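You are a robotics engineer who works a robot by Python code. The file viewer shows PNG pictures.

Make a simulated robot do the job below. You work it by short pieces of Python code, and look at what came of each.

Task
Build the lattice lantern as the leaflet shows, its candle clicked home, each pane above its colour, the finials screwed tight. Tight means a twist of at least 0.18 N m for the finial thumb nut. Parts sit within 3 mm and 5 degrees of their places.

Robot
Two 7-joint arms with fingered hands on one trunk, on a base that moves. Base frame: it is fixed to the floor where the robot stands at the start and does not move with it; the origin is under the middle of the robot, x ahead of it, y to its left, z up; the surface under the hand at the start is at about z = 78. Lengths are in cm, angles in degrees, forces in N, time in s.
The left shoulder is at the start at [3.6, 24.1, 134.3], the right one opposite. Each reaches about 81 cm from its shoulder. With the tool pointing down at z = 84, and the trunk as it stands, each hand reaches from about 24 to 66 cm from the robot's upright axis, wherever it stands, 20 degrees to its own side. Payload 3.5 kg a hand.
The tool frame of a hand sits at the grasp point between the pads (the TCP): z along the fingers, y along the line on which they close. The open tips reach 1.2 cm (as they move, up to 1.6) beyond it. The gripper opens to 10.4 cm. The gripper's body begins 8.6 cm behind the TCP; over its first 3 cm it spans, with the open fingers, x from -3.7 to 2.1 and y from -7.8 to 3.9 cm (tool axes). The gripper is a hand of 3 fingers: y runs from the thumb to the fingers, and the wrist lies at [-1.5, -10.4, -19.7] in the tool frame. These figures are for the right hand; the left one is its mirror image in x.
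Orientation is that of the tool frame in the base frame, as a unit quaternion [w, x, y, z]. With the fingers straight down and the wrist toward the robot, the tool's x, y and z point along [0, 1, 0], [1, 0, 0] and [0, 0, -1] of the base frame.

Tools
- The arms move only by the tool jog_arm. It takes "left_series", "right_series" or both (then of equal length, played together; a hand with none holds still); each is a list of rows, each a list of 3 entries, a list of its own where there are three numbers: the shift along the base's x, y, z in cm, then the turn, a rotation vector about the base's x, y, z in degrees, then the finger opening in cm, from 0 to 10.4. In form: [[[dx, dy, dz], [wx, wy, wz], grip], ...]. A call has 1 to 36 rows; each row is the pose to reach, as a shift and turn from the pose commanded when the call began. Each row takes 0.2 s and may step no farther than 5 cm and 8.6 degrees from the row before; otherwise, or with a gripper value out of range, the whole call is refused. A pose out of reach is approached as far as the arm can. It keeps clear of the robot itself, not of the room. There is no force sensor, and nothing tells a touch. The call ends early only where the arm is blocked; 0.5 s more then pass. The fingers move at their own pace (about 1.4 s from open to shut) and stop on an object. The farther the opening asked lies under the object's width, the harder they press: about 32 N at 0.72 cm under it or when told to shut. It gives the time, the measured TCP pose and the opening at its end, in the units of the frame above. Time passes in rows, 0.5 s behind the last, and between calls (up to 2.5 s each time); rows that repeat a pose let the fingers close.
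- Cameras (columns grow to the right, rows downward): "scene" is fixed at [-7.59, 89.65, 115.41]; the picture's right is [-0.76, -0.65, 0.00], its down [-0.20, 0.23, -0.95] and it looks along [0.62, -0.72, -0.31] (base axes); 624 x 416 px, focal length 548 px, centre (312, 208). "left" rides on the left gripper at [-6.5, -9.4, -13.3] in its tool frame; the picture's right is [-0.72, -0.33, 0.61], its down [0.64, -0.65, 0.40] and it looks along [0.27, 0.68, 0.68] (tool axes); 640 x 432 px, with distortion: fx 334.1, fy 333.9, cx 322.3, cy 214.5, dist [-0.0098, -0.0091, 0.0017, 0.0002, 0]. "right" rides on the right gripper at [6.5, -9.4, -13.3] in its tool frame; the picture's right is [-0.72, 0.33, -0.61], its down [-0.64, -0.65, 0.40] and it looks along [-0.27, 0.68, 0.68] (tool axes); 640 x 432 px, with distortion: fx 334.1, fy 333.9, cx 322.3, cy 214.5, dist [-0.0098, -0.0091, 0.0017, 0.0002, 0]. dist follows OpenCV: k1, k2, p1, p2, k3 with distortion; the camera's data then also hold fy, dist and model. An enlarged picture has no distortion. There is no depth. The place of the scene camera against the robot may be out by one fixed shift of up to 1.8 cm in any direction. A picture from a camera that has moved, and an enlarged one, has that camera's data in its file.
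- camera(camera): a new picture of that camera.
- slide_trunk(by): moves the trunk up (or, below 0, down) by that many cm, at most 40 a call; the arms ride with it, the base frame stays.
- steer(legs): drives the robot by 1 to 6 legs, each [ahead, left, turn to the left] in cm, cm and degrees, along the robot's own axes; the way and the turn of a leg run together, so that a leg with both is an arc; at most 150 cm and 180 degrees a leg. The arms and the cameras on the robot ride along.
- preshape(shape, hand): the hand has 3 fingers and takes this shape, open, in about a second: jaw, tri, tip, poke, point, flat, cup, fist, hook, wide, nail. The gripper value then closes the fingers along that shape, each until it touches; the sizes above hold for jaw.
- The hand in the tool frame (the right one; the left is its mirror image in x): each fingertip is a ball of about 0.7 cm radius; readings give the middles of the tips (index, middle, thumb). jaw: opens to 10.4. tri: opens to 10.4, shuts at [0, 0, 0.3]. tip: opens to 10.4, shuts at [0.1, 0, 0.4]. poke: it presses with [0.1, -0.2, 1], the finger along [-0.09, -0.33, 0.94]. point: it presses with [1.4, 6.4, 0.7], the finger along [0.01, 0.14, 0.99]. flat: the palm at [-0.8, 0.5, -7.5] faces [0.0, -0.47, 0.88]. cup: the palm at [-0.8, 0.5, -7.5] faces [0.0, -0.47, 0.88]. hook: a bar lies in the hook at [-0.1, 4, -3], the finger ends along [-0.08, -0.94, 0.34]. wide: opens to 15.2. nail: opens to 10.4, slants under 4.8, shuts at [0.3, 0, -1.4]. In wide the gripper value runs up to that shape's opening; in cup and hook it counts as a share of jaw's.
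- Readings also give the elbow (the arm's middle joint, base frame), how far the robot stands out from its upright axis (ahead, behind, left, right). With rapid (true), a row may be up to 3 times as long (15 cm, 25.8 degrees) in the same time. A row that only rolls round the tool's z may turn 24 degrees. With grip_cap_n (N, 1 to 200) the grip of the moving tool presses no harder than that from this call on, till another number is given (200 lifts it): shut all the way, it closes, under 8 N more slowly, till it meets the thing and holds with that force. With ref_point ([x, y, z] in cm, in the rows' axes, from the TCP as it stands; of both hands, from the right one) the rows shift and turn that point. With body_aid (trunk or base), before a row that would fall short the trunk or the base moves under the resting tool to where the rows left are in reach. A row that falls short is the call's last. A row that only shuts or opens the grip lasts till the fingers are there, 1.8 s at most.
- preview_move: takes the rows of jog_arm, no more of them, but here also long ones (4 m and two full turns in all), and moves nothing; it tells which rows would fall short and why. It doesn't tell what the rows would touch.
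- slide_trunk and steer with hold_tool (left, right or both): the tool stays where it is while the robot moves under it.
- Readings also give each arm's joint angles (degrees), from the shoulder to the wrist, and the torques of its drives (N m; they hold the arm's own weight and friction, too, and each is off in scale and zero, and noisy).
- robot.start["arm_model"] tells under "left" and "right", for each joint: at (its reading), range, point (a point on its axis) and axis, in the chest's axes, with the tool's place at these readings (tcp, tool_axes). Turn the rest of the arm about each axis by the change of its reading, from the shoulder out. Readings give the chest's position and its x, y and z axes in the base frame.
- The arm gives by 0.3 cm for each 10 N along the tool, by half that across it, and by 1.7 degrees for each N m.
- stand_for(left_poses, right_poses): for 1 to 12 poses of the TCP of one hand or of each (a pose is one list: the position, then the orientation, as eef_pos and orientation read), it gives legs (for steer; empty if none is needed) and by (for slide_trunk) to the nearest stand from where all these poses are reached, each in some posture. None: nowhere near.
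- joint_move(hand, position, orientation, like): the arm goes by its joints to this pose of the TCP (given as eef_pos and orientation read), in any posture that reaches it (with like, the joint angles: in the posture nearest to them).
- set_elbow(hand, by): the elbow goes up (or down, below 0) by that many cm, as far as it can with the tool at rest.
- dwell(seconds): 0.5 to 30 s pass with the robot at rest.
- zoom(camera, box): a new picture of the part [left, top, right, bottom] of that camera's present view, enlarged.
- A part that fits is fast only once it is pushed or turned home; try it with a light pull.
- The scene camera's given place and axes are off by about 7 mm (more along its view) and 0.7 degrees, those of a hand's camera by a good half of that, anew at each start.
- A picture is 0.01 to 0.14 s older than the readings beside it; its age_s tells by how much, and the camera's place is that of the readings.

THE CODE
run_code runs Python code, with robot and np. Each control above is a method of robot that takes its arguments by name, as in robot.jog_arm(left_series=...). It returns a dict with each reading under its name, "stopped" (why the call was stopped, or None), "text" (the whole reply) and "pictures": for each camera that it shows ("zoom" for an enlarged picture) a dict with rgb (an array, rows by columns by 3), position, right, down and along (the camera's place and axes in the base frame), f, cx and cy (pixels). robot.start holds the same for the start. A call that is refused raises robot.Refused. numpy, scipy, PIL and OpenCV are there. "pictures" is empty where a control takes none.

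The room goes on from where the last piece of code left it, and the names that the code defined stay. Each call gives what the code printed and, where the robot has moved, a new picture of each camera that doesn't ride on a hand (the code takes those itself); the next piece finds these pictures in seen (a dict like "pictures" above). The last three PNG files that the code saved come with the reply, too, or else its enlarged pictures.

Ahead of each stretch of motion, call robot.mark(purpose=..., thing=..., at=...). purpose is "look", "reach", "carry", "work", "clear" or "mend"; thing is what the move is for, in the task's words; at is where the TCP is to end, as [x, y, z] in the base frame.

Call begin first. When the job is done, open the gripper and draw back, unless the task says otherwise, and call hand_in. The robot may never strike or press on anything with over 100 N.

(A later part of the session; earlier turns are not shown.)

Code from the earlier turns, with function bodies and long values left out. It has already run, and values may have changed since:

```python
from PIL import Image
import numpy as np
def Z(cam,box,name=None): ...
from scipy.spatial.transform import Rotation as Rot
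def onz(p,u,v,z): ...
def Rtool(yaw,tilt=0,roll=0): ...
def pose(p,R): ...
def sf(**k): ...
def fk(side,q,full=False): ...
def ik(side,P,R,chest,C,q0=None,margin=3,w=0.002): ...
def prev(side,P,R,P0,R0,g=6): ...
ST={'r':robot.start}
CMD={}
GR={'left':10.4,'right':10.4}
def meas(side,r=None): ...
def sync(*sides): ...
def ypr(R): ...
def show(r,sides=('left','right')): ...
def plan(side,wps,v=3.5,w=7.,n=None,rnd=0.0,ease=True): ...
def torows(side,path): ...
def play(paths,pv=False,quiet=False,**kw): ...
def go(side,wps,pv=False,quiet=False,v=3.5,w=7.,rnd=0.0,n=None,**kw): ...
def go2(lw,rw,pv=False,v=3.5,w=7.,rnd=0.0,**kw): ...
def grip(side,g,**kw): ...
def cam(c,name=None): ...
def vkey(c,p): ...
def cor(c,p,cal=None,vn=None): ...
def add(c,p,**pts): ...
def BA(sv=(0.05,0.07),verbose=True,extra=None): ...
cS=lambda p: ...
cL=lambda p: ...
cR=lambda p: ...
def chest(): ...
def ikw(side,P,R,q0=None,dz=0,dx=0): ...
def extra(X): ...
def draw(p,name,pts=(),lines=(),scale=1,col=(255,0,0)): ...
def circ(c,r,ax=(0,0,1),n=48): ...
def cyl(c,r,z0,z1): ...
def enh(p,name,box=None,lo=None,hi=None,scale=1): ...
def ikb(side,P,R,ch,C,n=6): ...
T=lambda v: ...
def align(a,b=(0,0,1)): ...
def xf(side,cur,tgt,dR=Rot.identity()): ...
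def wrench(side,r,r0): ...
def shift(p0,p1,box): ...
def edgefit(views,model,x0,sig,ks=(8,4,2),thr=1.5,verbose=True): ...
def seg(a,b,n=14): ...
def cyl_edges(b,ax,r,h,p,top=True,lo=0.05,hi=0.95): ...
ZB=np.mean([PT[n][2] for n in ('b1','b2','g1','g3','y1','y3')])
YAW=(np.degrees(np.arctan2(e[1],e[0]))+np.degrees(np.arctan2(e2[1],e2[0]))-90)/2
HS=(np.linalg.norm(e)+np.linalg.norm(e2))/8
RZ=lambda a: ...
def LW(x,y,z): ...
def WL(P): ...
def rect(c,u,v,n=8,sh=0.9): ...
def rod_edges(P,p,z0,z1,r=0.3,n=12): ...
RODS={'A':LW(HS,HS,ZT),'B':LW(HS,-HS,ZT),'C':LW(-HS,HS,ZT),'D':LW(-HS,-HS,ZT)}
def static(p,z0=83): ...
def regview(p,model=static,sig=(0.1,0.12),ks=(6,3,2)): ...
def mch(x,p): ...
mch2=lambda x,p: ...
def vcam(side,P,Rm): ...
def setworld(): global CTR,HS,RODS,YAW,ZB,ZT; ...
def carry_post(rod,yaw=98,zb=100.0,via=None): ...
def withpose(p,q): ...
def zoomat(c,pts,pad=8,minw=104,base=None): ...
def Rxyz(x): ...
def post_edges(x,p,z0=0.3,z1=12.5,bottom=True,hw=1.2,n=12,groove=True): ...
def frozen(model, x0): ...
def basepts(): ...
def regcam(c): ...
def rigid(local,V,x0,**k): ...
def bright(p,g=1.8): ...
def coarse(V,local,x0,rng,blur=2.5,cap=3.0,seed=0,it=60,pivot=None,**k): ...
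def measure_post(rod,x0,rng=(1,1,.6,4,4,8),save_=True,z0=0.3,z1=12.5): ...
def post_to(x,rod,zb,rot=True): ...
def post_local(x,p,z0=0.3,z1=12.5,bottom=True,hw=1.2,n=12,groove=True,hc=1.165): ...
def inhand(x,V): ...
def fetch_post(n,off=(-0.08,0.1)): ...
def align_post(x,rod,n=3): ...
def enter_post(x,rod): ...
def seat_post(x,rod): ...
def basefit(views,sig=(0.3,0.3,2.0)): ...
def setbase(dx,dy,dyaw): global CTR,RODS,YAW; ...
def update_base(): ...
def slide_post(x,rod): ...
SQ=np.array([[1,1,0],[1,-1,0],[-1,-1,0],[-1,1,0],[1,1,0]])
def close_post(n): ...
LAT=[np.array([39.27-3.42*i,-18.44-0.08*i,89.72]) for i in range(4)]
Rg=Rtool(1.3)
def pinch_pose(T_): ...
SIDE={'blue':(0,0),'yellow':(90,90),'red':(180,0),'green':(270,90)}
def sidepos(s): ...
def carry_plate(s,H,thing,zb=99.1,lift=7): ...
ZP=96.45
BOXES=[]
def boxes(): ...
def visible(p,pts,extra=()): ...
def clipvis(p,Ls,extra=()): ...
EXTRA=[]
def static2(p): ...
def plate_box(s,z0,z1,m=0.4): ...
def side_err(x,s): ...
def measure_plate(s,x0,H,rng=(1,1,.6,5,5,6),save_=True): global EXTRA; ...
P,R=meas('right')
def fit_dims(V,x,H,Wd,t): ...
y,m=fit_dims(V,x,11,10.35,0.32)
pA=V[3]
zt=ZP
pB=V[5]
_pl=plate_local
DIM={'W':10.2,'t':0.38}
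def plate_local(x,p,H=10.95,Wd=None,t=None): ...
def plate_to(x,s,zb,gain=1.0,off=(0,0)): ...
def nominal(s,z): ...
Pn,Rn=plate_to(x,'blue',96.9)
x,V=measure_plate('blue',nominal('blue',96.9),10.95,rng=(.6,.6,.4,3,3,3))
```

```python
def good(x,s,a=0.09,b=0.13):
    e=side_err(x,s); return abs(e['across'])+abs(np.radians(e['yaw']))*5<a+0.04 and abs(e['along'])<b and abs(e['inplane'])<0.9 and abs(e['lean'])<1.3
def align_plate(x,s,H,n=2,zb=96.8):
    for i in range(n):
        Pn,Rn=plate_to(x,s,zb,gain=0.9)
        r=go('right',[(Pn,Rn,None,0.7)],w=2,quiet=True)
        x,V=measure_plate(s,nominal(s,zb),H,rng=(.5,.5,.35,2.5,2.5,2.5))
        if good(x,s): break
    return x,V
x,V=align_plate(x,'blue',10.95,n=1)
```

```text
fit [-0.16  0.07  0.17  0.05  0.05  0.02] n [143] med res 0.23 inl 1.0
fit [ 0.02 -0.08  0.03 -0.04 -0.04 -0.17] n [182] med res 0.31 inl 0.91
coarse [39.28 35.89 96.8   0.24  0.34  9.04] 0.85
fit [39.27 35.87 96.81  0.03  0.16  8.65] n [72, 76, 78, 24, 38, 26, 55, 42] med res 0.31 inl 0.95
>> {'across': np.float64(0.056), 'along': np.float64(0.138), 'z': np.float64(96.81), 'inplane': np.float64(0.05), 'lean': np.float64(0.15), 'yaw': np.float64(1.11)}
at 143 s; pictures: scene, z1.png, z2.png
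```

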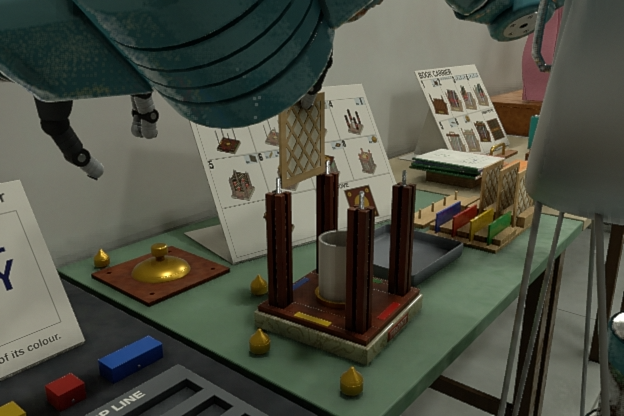

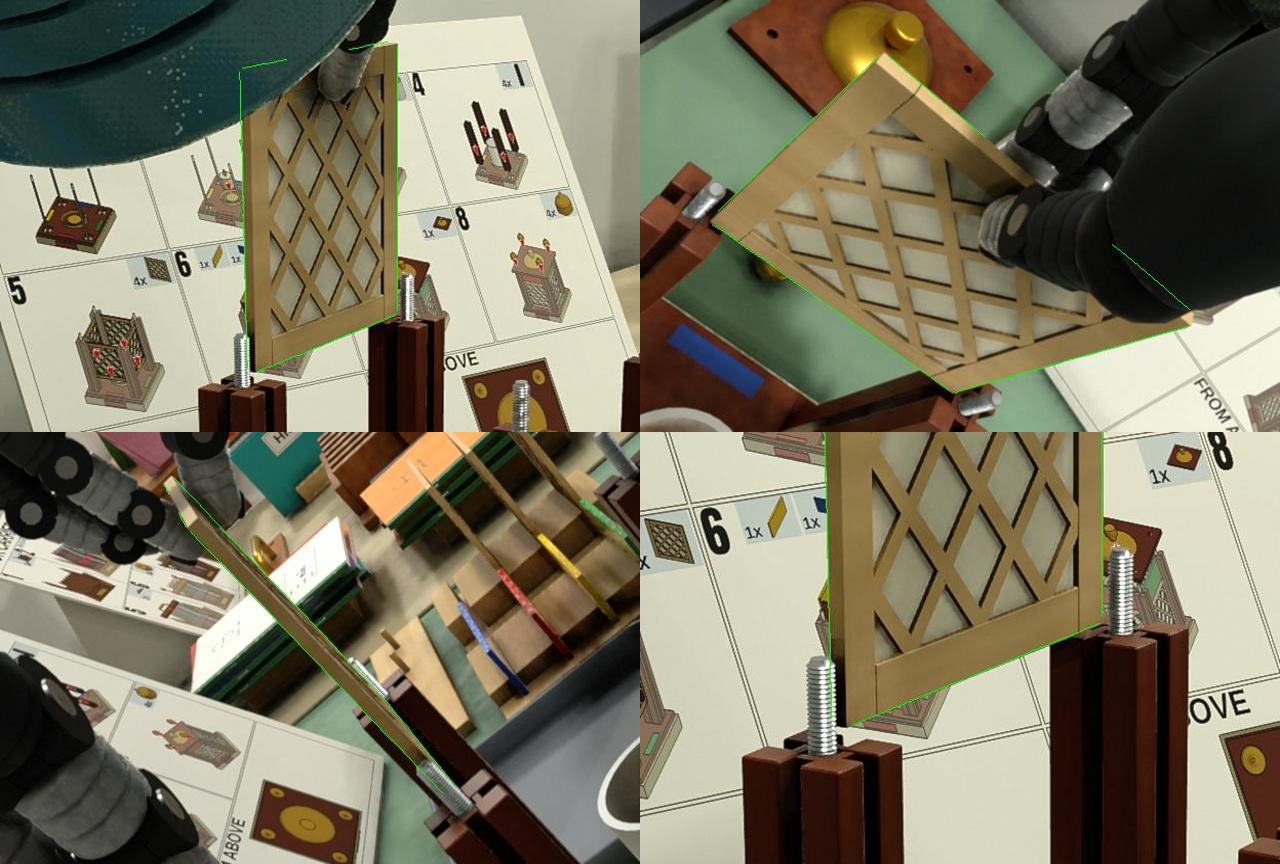

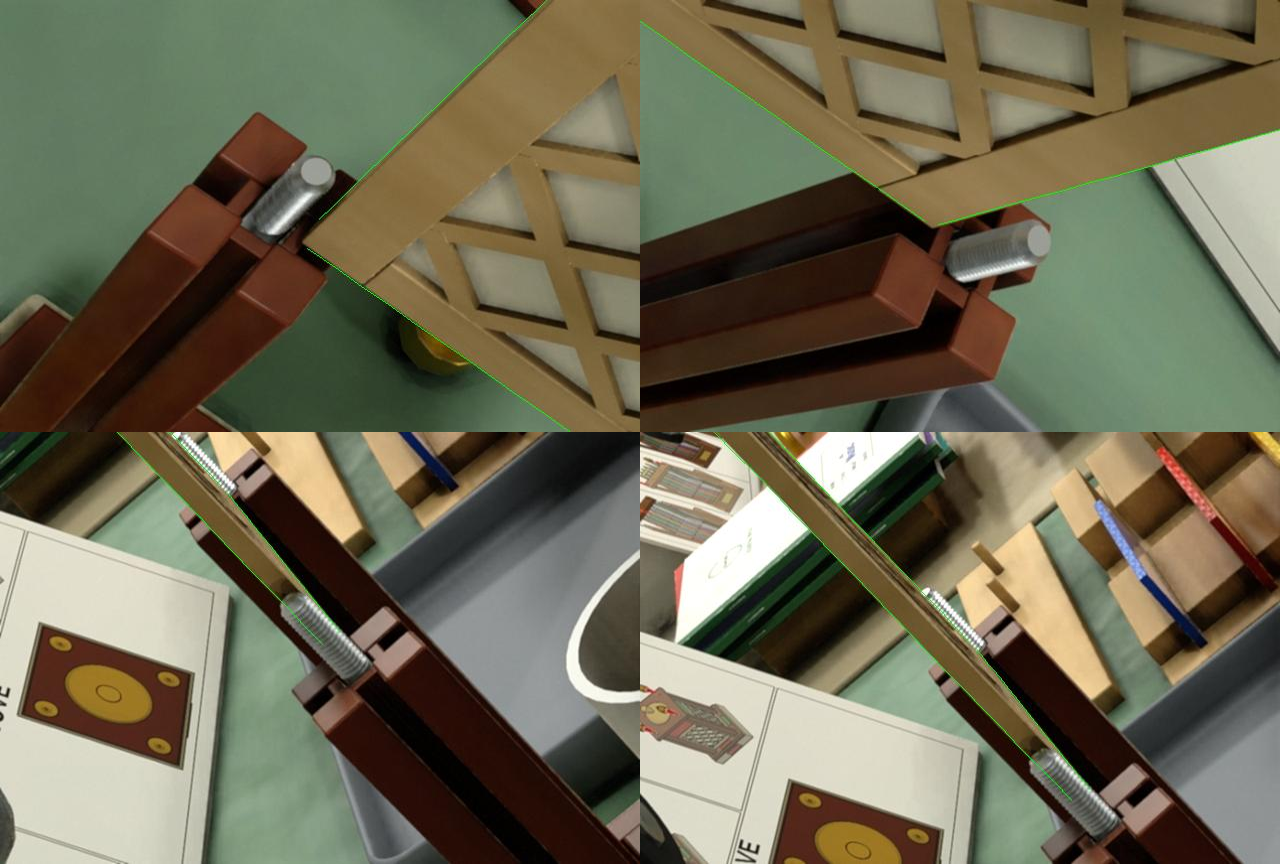

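```python
def enter_plate(x,s,H,depth=0.45,gain=0.8):
    r0=ST['r']; Pn,Rn=plate_to(x,s,x[2],gain=gain); P,R=CMD['right']; Pn=P+0.9*(Pn-P); dz=x[2]-(ZP-depth)
    r=play({'right':[(Pn+[0,0,-k*dz],Rn,GR['right']) for k in (0.0,0.2,0.45,0.72,1)]},quiet=True)
    F=wrench('right',r,r0)[2]; print('F',F)
    x,V=measure_plate(s,nominal(s,ZP-depth+0.15),H,rng=(.5,.5,.5,4,4,3)); e=side_err(x,s)
    return x,V,(x[2]+abs(np.radians(e['inplane']))*5.1<ZP-0.15 and abs(e['across'])<0.15 and abs(e['along'])<0.2 and F[2]>-4)
x,V,ok=enter_plate(x,'blue',10.95); print(ok)
```

```text
F [-0.2 -0.  -0.1]
fit [-0.21  0.07  0.18  0.04  0.01 -0.01] n [142] med res 0.24 inl 1.0
fit [ 0.01 -0.1   0.02 -0.03 -0.06 -0.16] n [184] med res 0.29 inl 0.89
coarse [39.22 35.87 95.96  0.85 -0.56  7.75] 0.87
fit [39.19 35.78 96.03 -0.02 -0.39  7.68] n [68, 72, 74, 24, 31, 24, 50, 36] med res 0.26 inl 0.94
>> {'across': np.float64(-0.036), 'along': np.float64(0.055), 'z': np.float64(96.03), 'inplane': np.float64(-0.07), 'lean': np.float64(-0.38), 'yaw': np.float64(0.13)}
True
at 145 s; pictures: scene, z1.png, z2.png
```

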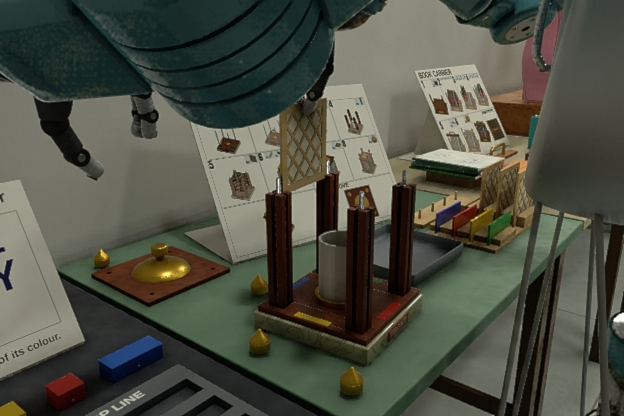

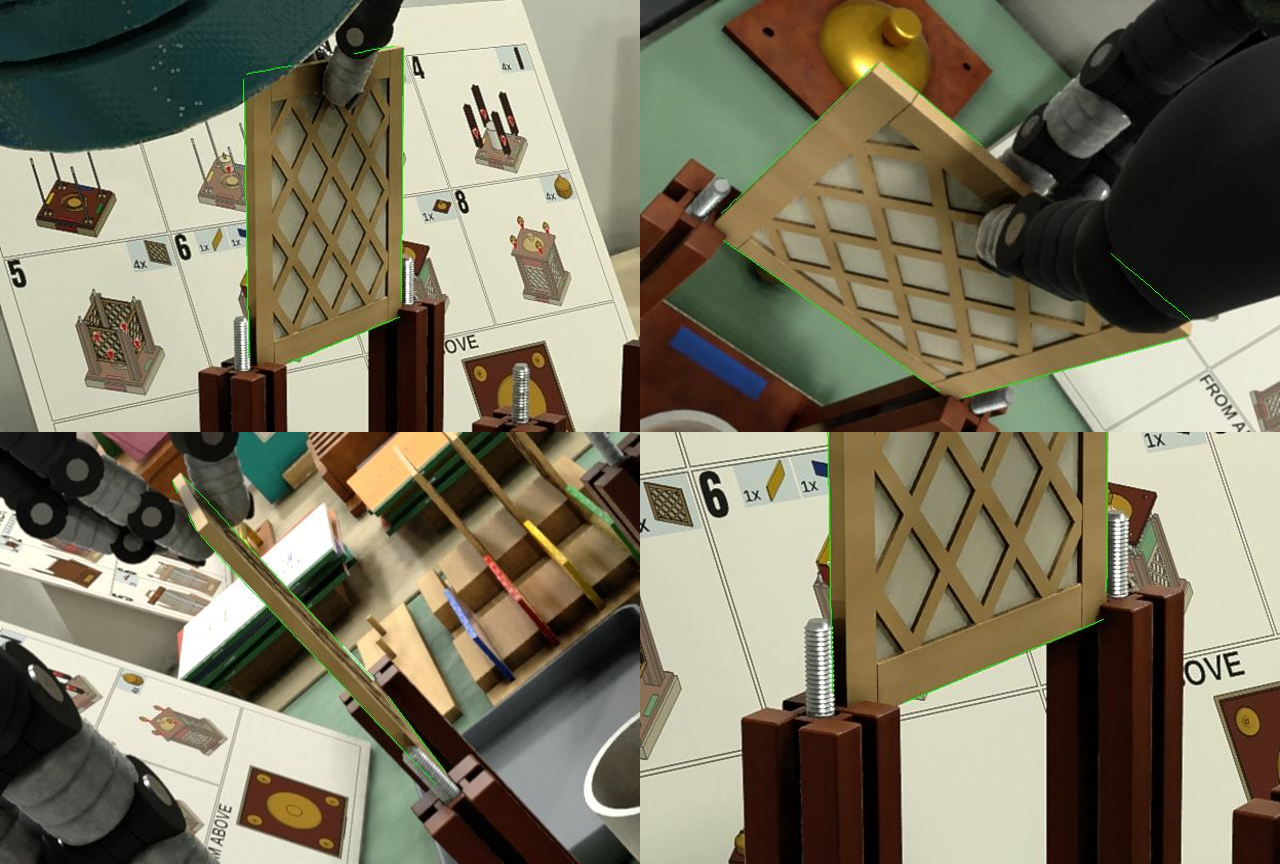

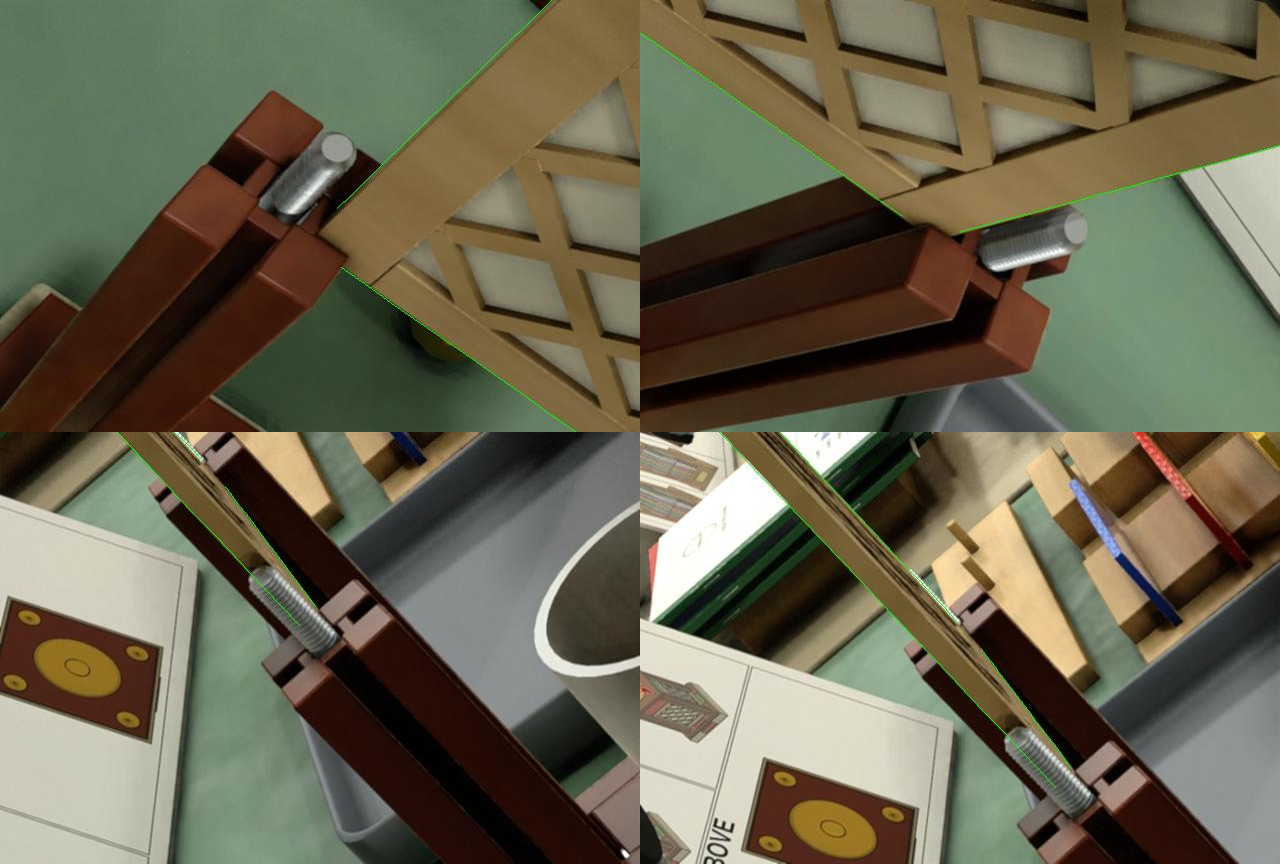

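```python
def slide_plate(x,s,H,zseat):
    P,R=CMD['right']; top=x[:3]+Rxyz(x).apply([0,0,H*0.7]); d=0.7*(sidepos(s)-top); d[2]=0; dz=x[2]-zseat
    r=go('right',[(P+d+[0,0,-min(1.5,dz/3)],R,None,0.9),(P+d+[0,0,-(dz-0.6)],R,None,1.8)],quiet=True); dev=np.array(r['right_eef_pos'])-CMD['right'][0]; print('dev',dev,r['stopped'])
    if dev[2]>0.45 or r['stopped']: return False
    r0=r; r=go('right',[(P+d+[0,0,-(dz+0.15)],R,None,0.4)],quiet=True); print('F',wrench('right',r,r0)[2],'dev',np.array(r['right_eef_pos'])-CMD['right'][0])
    x,V=measure_plate(s,nominal(s,zseat+0.3),H,rng=(.15,.15,.6,1,1,1)); return x
x=slide_plate(x,'blue',10.95,ZB)
```

```text
dev [-0.04 -0.17  0.08] None
F [-0.7  1.2 -2.8] dev [ 0.03 -0.08  0.17]
fit [-0.06  0.08  0.26 -0.05 -0.03 -0.1 ] n [114] med res 0.35 inl 0.97
fit [ 0.01 -0.12  0.03 -0.03 -0.06 -0.19] n [201] med res 0.46 inl 0.9
coarse [39.25 35.58 81.29  0.76 -0.17  8.54] 0.68
fit [39.17 35.57 81.32  0.14 -0.18  7.9 ] n [19, 16, 2, 8, 0, 0, 0, 12] med res 0.25 inl 0.93
>> {'across': np.float64(-0.079), 'along': np.float64(-0.148), 'z': np.float64(81.32), 'inplane': np.float64(0.12), 'lean': np.float64(-0.2), 'yaw': np.float64(0.36)}
at 148 s; pictures: scene, z1.png, z2.png
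```

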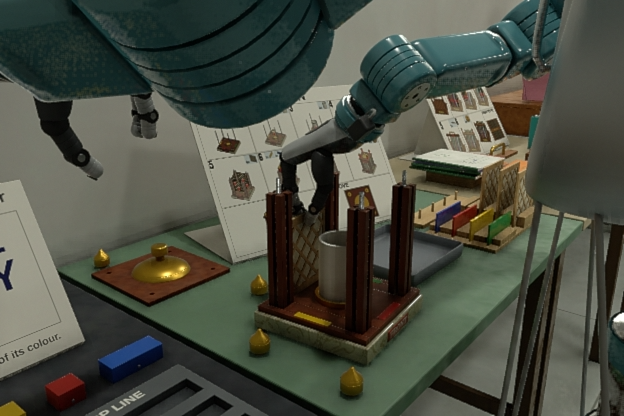

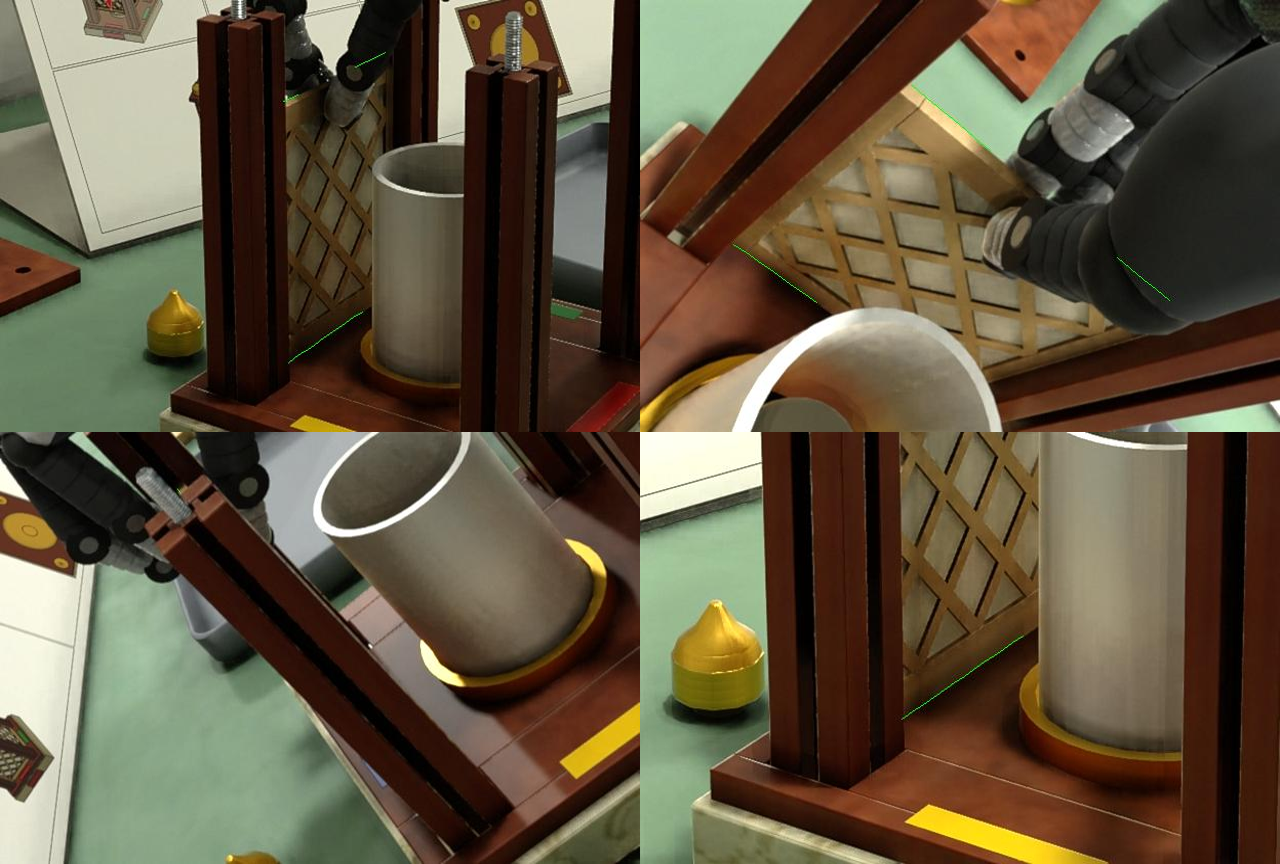

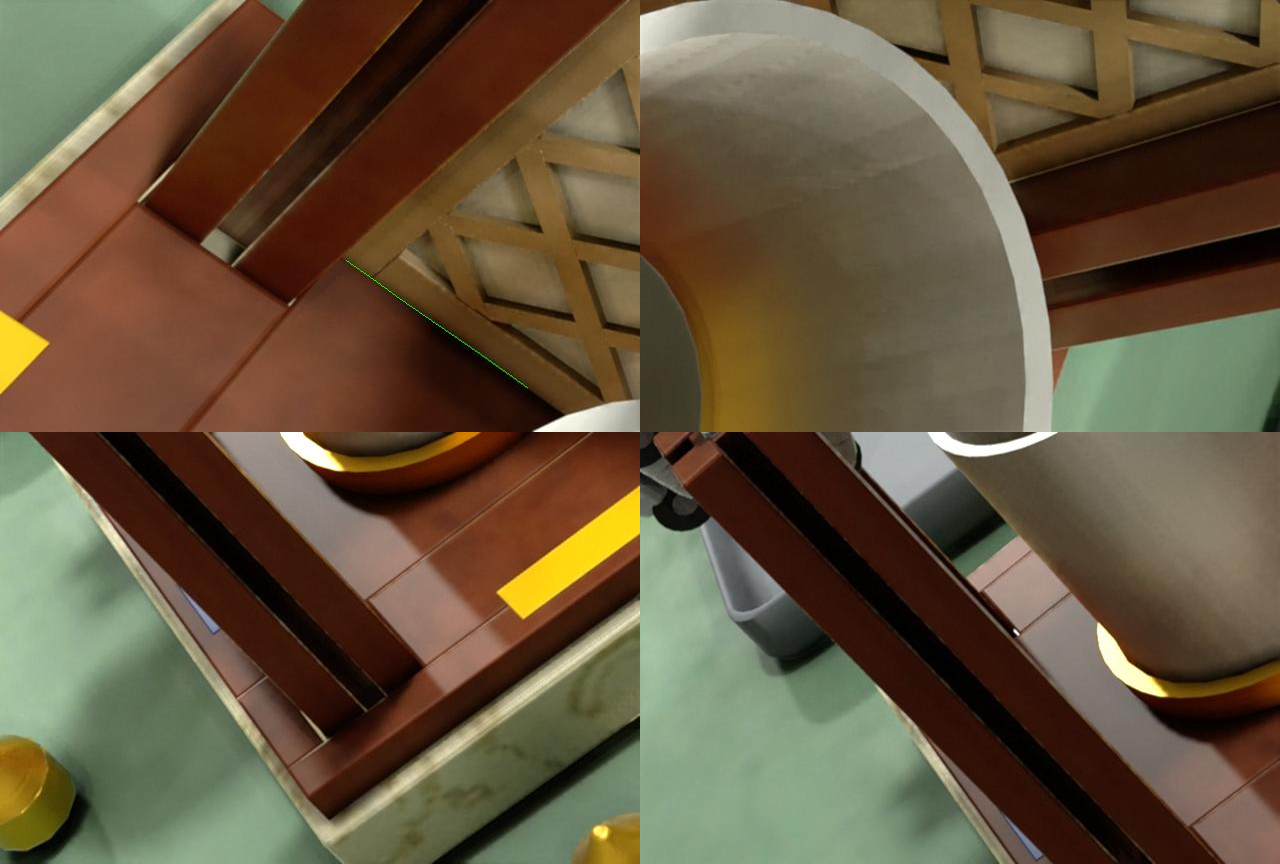

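```python
def fetch_plate(T_,thing,Wd=10.2,off=(0.02,-0.1),hover=4.0):
    P,R=CMD['right']; G_=pinch_pose(T_)+[off[0],off[1],0]; y0=ypr(R)[0]
    robot.mark(purpose='clear',thing=thing,at=[P[0],P[1],101])
    grip('right',1.7,quiet=True)
    robot.mark(purpose='reach',thing=thing,at=G_.tolist())
    wps=[([P[0],P[1],101.8],R,1.7,2.6),([0.8*P[0]+0.2*G_[0],min(P[1]-9,22),103],Rtool(0.75*y0),1.7,4),(G_+[0,2,hover+5],Rtool(1.3+0.05*y0),1.7,4.2),(G_+[0,0,hover-1],Rg,1.7,2.8),(G_,Rg,1.7,1.2)]
    r=go('right',wps,pv=True,rnd=0.7,w=8)
    if 'every row' not in r['text']: return
    r=go('right',wps,rnd=0.7,w=8)
    P,R=meas('right'); print('plate in tool',R.inv().apply(T_-P))
    p=cR(Z('right',[170,170,430,400])); draw(bright(p,1.5),'z1.png',lines=[T_+RZ(1.3).apply(SQ*[0.18,Wd/2,0])],col=(0,255,0))
    update_base()
BOXES.append(plate_box('blue',80,92.2,0.2))
fetch_plate(LAT[1],'lattice')
```

```text
23 rows; every row is in reach
right fingertips at the last pose, as now bent (base frame): [[37.5, -17.8, 89.0], [37.6, -19.5, 89.0], [34.3, -18.5, 89.1]]
t 154.1 stopped: None
right P [ 35.99 -18.43  89.24] ypr [ 1.62 -0.08  0.24] w 1.79 | cmd [ 35.87 -18.5   89.32] [ 1.3 -0.   0. ] 
   q [33.7, 77.2, -74.8, 94.5, 30.4, -18.6, 56.6] elbow [5.38, -25.78, 127.62] 
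   tq [8.14, 8.18, 4.6, 0.31, -0.11, 0.59, 0.16] tips [[0.52, 1.66, 0.45], [-1.07, 1.59, 0.44], [-0.02, -1.76, 0.31]]
chest [-2.09, 27.34, 135.47] pitch 2.3 base [-3.6, 27.03, -0.1]
plate in tool [-0.08 -0.14 -0.48]
fit [-0.01 -0.04 -0.18] n [129, 170] med res 0.46 inl 0.86
base moved [-0.03 -0.02 -0.15] now [33.47 34.95 98.3 ] 7.39
at 154 s; pictures: scene, z1.png
```

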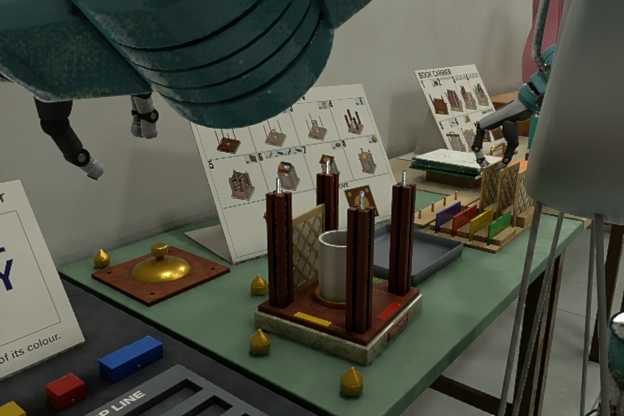

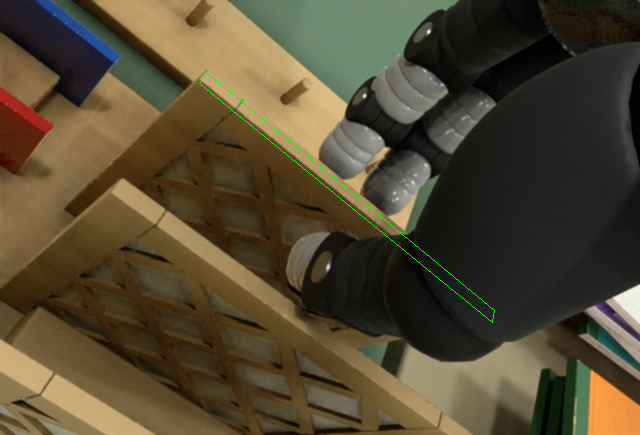

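```python
def carry_plate(s,H,thing,zb=99.1,lift=12,pitch=3.5):
    P,R=CMD['right']; yw=YAW+SIDE[s][1]; Rt=Rtool(yw+0.8,pitch); T_=sidepos(s)+Rt.apply([0.15,0,0]); T_[2]=zb+H-0.4
    robot.mark(purpose='carry',thing=thing,at=[T_[0],T_[1],(92.3 if H>5 else 96.3)-0.4])
    mid=np.array([0.5*(P[0]+T_[0])+1,min(T_[1]-14,20),T_[2]+1.2])
    wps=[(P+[0,0,3],R,None,1.5),(P+[0,0,lift],R,None,3.0),(mid,Rtool(0.75*yw,pitch),None,4.2),(T_+[0,0,0.3],Rt,None,3.2),(T_,Rt,None,1)]
    r=go('right',wps,pv=True,rnd=0.8,w=8)
    if 'every row' not in r['text']: return None,None
    r=go('right',wps,rnd=0.8,w=8)
    return measure_plate(s,nominal(s,zb),H,rng=(1.2,1.2,.7,7,7,6))
r=play({'right':[(CMD['right'][0],CMD['right'][1],0.0)]},grip_cap_n=14,quiet=True); print(r['right_width'],r['right_fingertips'])
x,V=carry_plate('green',10.95,'lattice')
```

```text
0.0 [[0.53, 0.48, 0.37], [-1.13, 0.63, 0.43], [-0.01, -0.96, 0.29]]
20 rows; every row is in reach
right fingertips at the last pose, as now bent (base frame): [[33.5, 29.7, 109.3], [35.2, 30.0, 109.3], [34.3, 28.4, 109.3]]
t 159.7 stopped: None
right P [ 34.11  29.23 109.81] ypr [98.15  3.78 -0.15] w 0.0 | cmd [ 34.07  29.2  109.65] [98.19  3.5   0.  ] 
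   q [67.6, 25.9, -71.9, 103.4, 88.2, -64.5, -28.5] elbow [25.85, -7.43, 124.31] 
   tq [17.16, -1.05, 5.47, 1.49, 0.41, 0.54, 0.05] tips [[0.49, 0.5, 0.4], [-1.03, 0.52, 0.38], [-0.11, -0.74, 0.12]]
chest [-2.09, 27.32, 135.47] pitch 2.3 base [-3.6, 27.02, -0.1]
fit [-0.04  0.01  0.12  0.06  0.01 -0.04] n [181] med res 0.26 inl 0.93
fit [-0.08 -0.1   0.02 -0.03 -0.05 -0.  ] n [204] med res 0.3 inl 0.95
coarse [34.28 29.31 99.52  0.7  -0.29 98.21] 0.92
fit [34.3  29.26 99.51  0.62 -0.57 98.08] n [78, 74, 78, 20, 27, 22, 28, 43] med res 0.25 inl 0.96
>> {'across': np.float64(0.034), 'along': np.float64(-0.082), 'z': np.float64(99.51), 'inplane': np.float64(-0.64), 'lean': np.float64(-0.54), 'yaw': np.float64(0.68)}
at 160 s; pictures: scene, z1.png, z2.png
```

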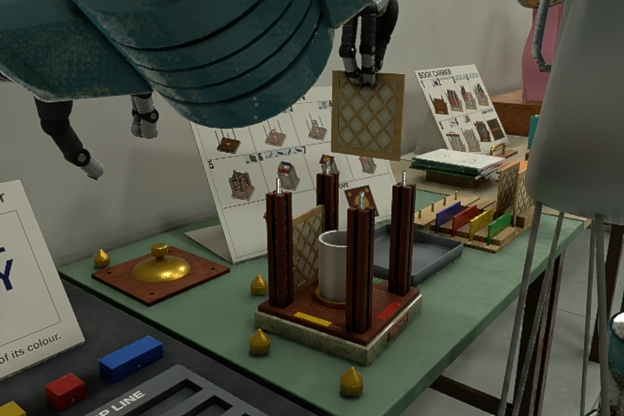

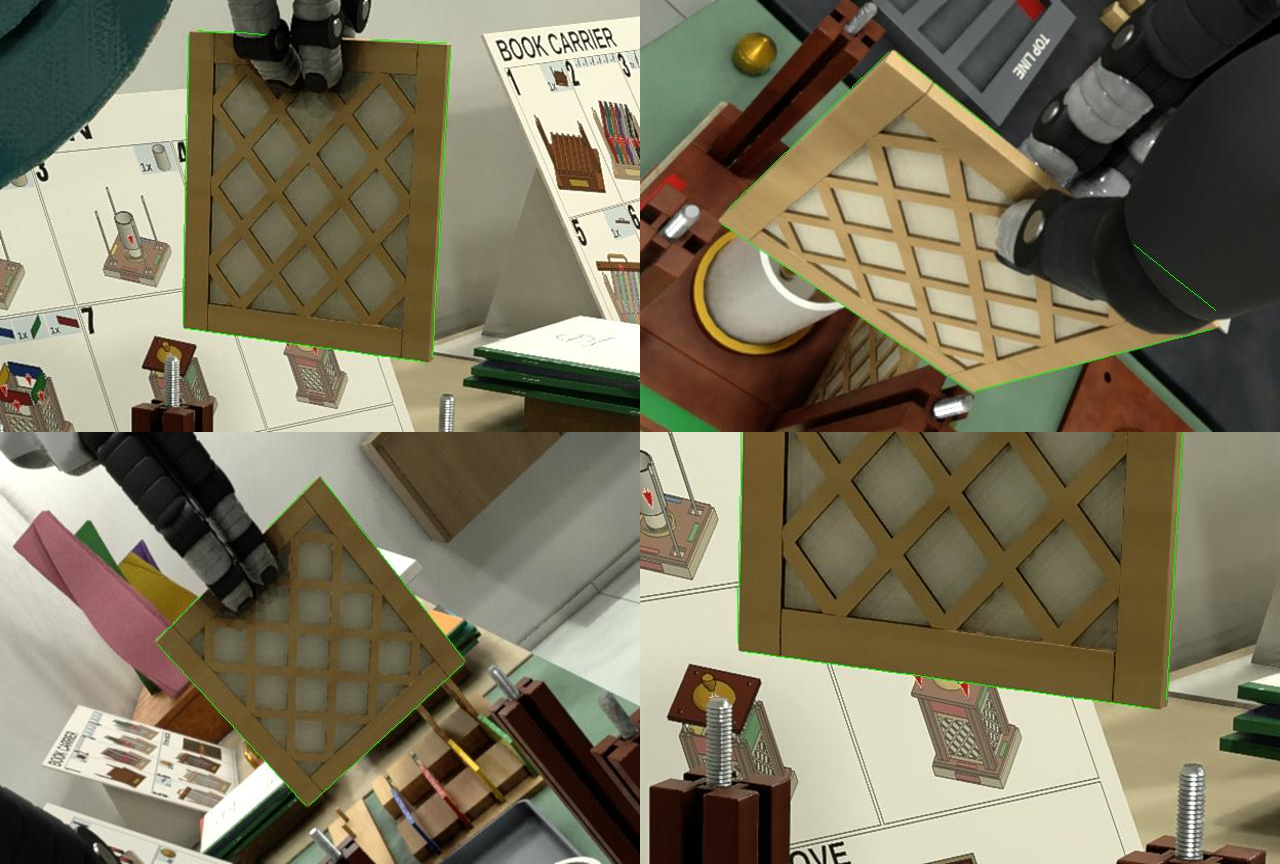

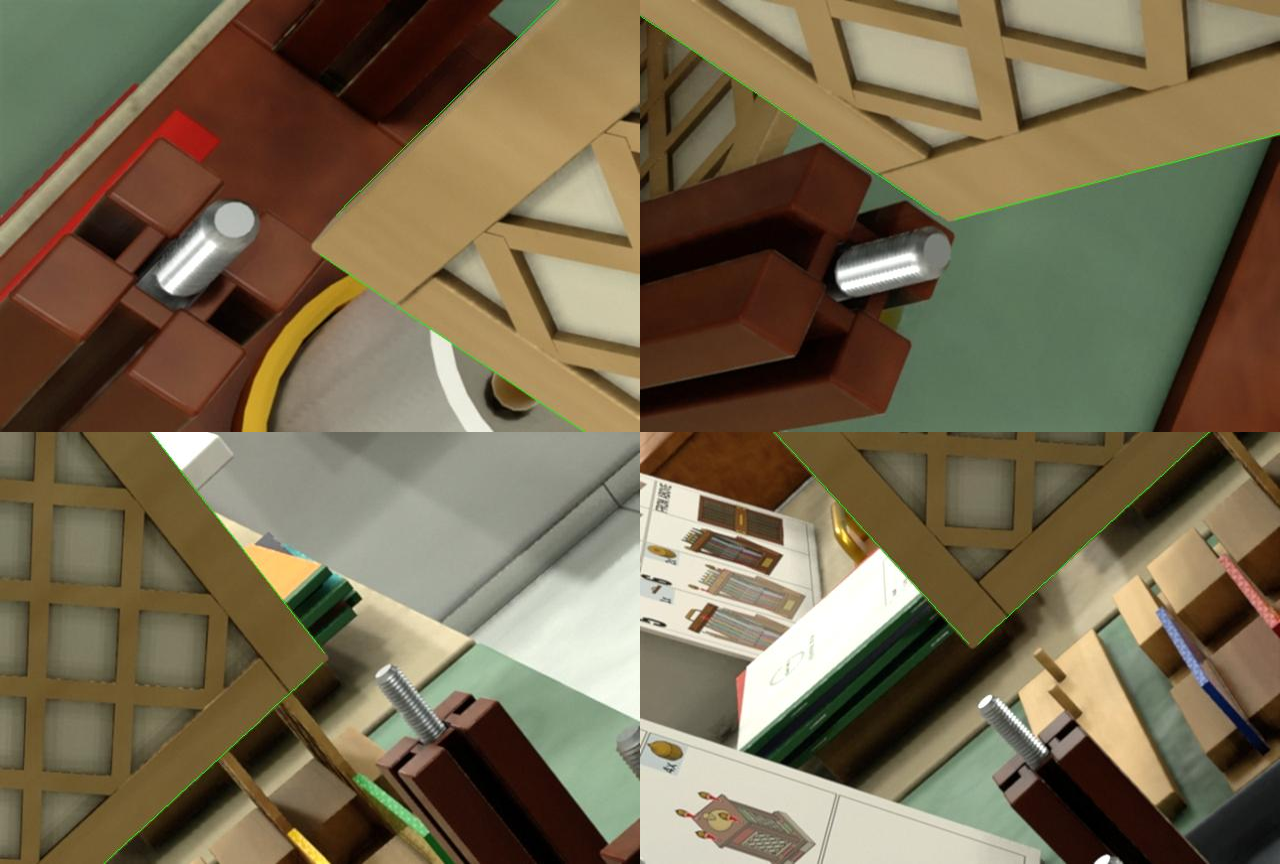

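```python
def near_ok(x,s):
    e=side_err(x,s); return abs(e['across'])<0.22 and abs(e['along'])<0.25 and abs(e['inplane'])<1.2 and abs(e['lean'])<1.5 and abs(e['yaw'])<1.5
def insert_plate(x,s,H,zseat):
    for i in range(3):
        Pn,Rn=plate_to(x,s,96.8,gain=0.9)
        wps=([(Pn+[0,0,1.8],Rn,None,0.9)] if x[2]>98.5 else [])+[(Pn,Rn,None,0.9)]
        go('right',wps,w=3,quiet=True)
        x,V=measure_plate(s,nominal(s,96.8),H,rng=(.6,.6,.4,3,3,3))
        if near_ok(x,s): break
    else: return x,False
    x,V,ok=enter_plate(x,s,H); print('entered',ok)
    return x,ok
x,ok=insert_plate(x,'green',10.95,ZB)
```

```text
fit [ 0.01 -0.01  0.15  0.08 -0.06 -0.11] n [181] med res 0.3 inl 0.94
fit [-0.08 -0.13  0.02 -0.01 -0.04 -0.01] n [205] med res 0.26 inl 0.91
coarse [34.22 29.16 96.68  0.07  0.24 97.5 ] 0.92
fit [34.25 29.13 96.73 -0.12  0.04 97.64] n [78, 74, 78, 20, 27, 22, 29, 43] med res 0.47 inl 0.88
>> {'across': np.float64(-0.094), 'along': np.float64(-0.016), 'z': np.float64(96.73), 'inplane': np.float64(0.05), 'lean': np.float64(0.12), 'yaw': np.float64(0.25)}
F [-1.2 -0.6  1. ]
fit [-0.03  0.08  0.05 -0.    0.   -0.11] n [181] med res 0.28 inl 0.89
fit [-0.08 -0.14  0.03 -0.   -0.03 -0.01] n [205] med res 0.27 inl 0.93
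coarse [34.26 29.25 95.88 -0.36  0.04 96.98] 0.9
fit [34.26 29.25 95.92 -0.36  0.03 97.56] n [74, 70, 75, 18, 25, 20, 26, 39] med res 0.47 inl 0.95
>> {'across': np.float64(0.023), 'along': np.float64(-0.044), 'z': np.float64(95.92), 'inplane': np.float64(0.08), 'lean': np.float64(0.35), 'yaw': np.float64(0.16)}
entered True
at 162 s; pictures: scene, z1.png, z2.png
```

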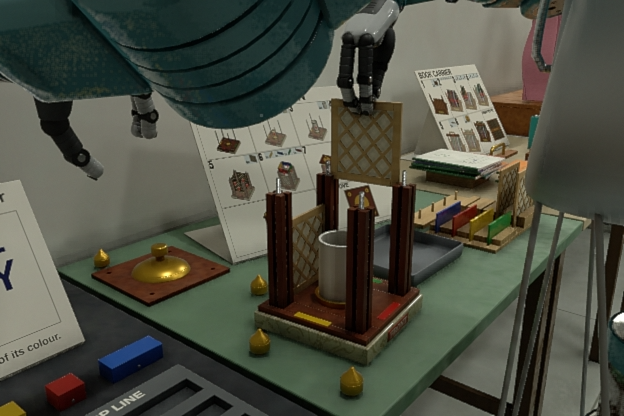

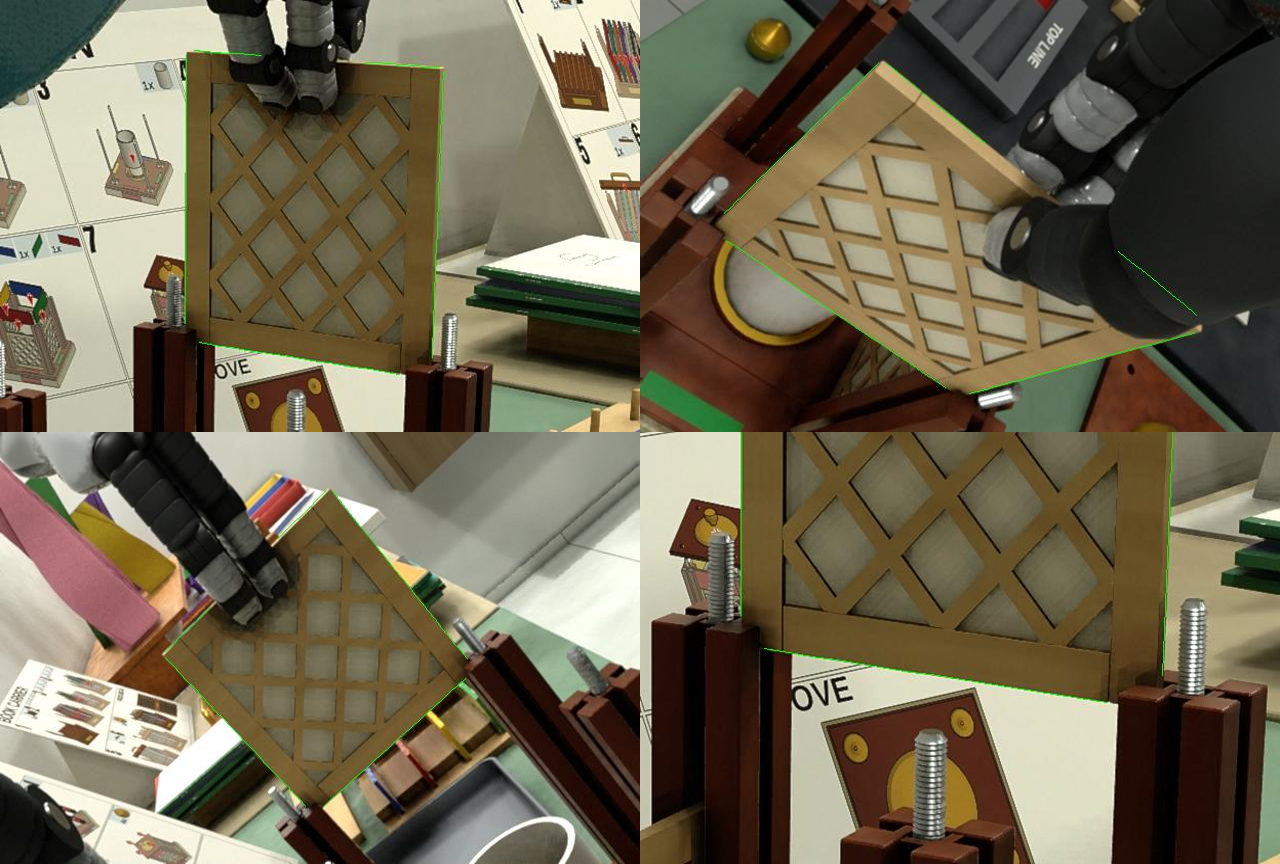

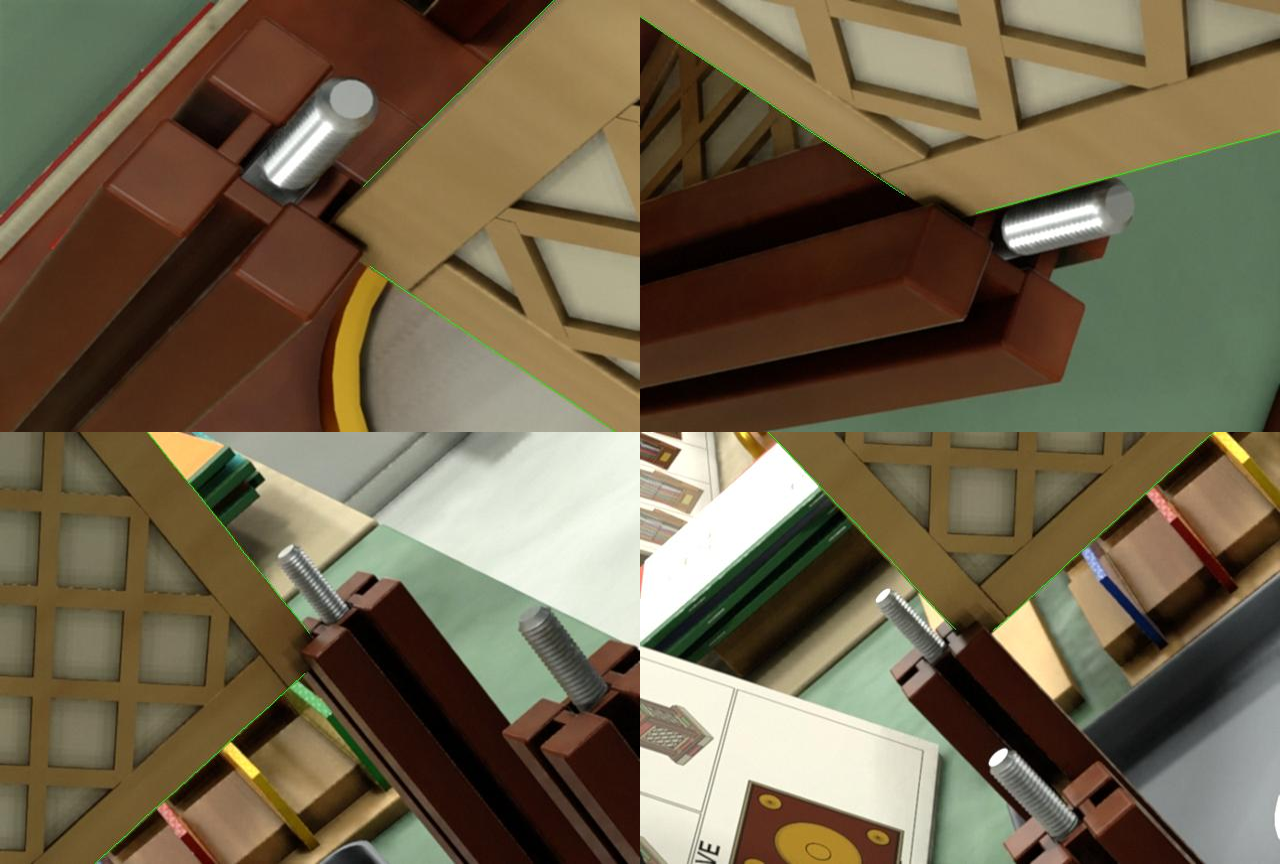

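```python
def slide_plate(x,s,H,zseat):
    P,R=CMD['right']; top=x[:3]+Rxyz(x).apply([0,0,H*0.7]); d=0.7*(sidepos(s)-top); d[2]=0; dz=x[2]-zseat
    r=go('right',[(P+d+[0,0,-min(1.5,dz/3)],R,None,0.9),(P+d+[0,0,-(dz-0.6)],R,None,1.8)],quiet=True); dev=np.array(r['right_eef_pos'])-CMD['right'][0]; print('dev',dev,r['stopped'])
    if dev[2]>0.45 or r['stopped']: return False
    r0=r; r=go('right',[(P+d+[0,0,-(dz+0.15)],R,None,0.4)],quiet=True); print('F',wrench('right',r,r0)[2],'dev',np.array(r['right_eef_pos'])-CMD['right'][0])
    check_plate(s,H,zseat); return True
def check_plate(s,H,zseat):
    x=np.array(nominal(s,zseat)); b=x[:3]; u=RZ(x[5]).apply([0,1,0]); allp=[b+k*6.2*u+[0,0,h] for k in (1,-1) for h in (-1,H+0.5)]
    bR,wR=regcam('right'); V=[withpose(zoomat('right',allp,base=bR),wR),zoomat('scene',allp)]
    for i,p in enumerate(V):
        draw(bright(p,1.5),'z%d.png'%(i+1),lines=[b+RZ(x[5]).apply(L) for L in plate_local(x,p,H=H)],col=(0,255,0))
ok=slide_plate(x,'green',10.95,ZB)
```

```text
dev [0.19 0.27 0.03] None
F [ 0.2  2.4 -4.5] dev [0.06 0.01 0.1 ]
fit [-0.16  0.09  0.16  0.08 -0.03 -0.22] n [171] med res 0.31 inl 0.88
at 166 s; pictures: scene, z1.png, z2.png
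```

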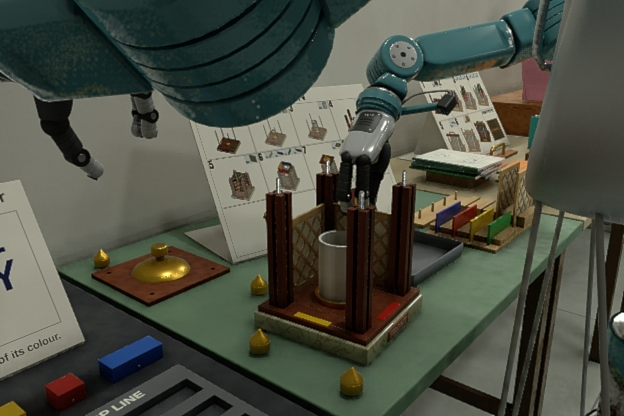

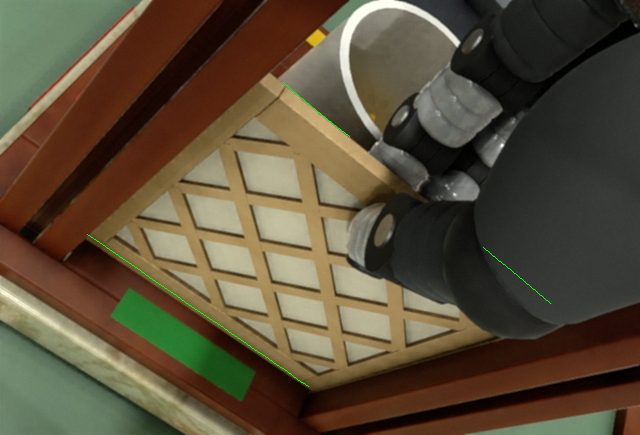

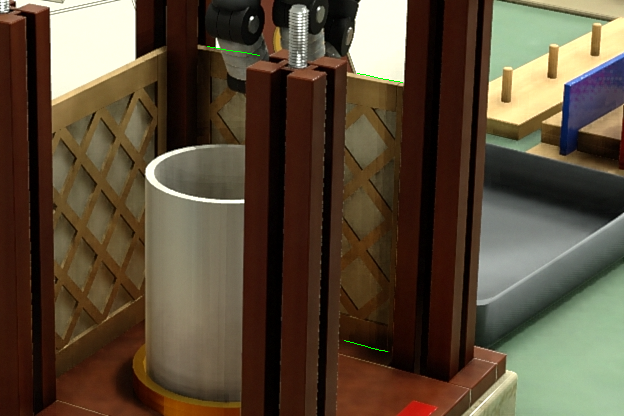

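```python
BOXES.append(plate_box('green',80,92.2,0.2))
fetch_plate(LAT[2],'lattice',off=(-0.03,-0.05))
```

```text
22 rows; every row is in reach
right fingertips at the last pose, as now bent (base frame): [[34.0, -17.8, 89.0], [34.1, -19.5, 89.0], [30.9, -18.5, 89.1]]
t 171.6 stopped: None
right P [ 32.37 -18.41  89.21] ypr [ 1.3  -0.4   0.09] w 1.67 | cmd [ 32.4  -18.53  89.32] [ 1.3 -0.   0. ] 
   q [26.1, 81.7, -71.9, 100.5, 16.1, -18.5, 71.1] elbow [3.61, -25.97, 129.23] 
   tq [6.51, 8.09, 4.36, 0.26, -0.12, 0.3, 0.13] tips [[0.59, 1.57, 0.39], [-1.16, 1.65, 0.42], [-0.01, -1.66, 0.23]]
chest [-2.02, 27.27, 135.42] pitch 2.3 base [-3.6, 27.03, -0.1]
plate in tool [-0.19  0.05 -0.51]
fit [ 0.01 -0.02 -0.07] n [117, 160] med res 0.49 inl 0.83
at 172 s; pictures: scene, z1.png
```

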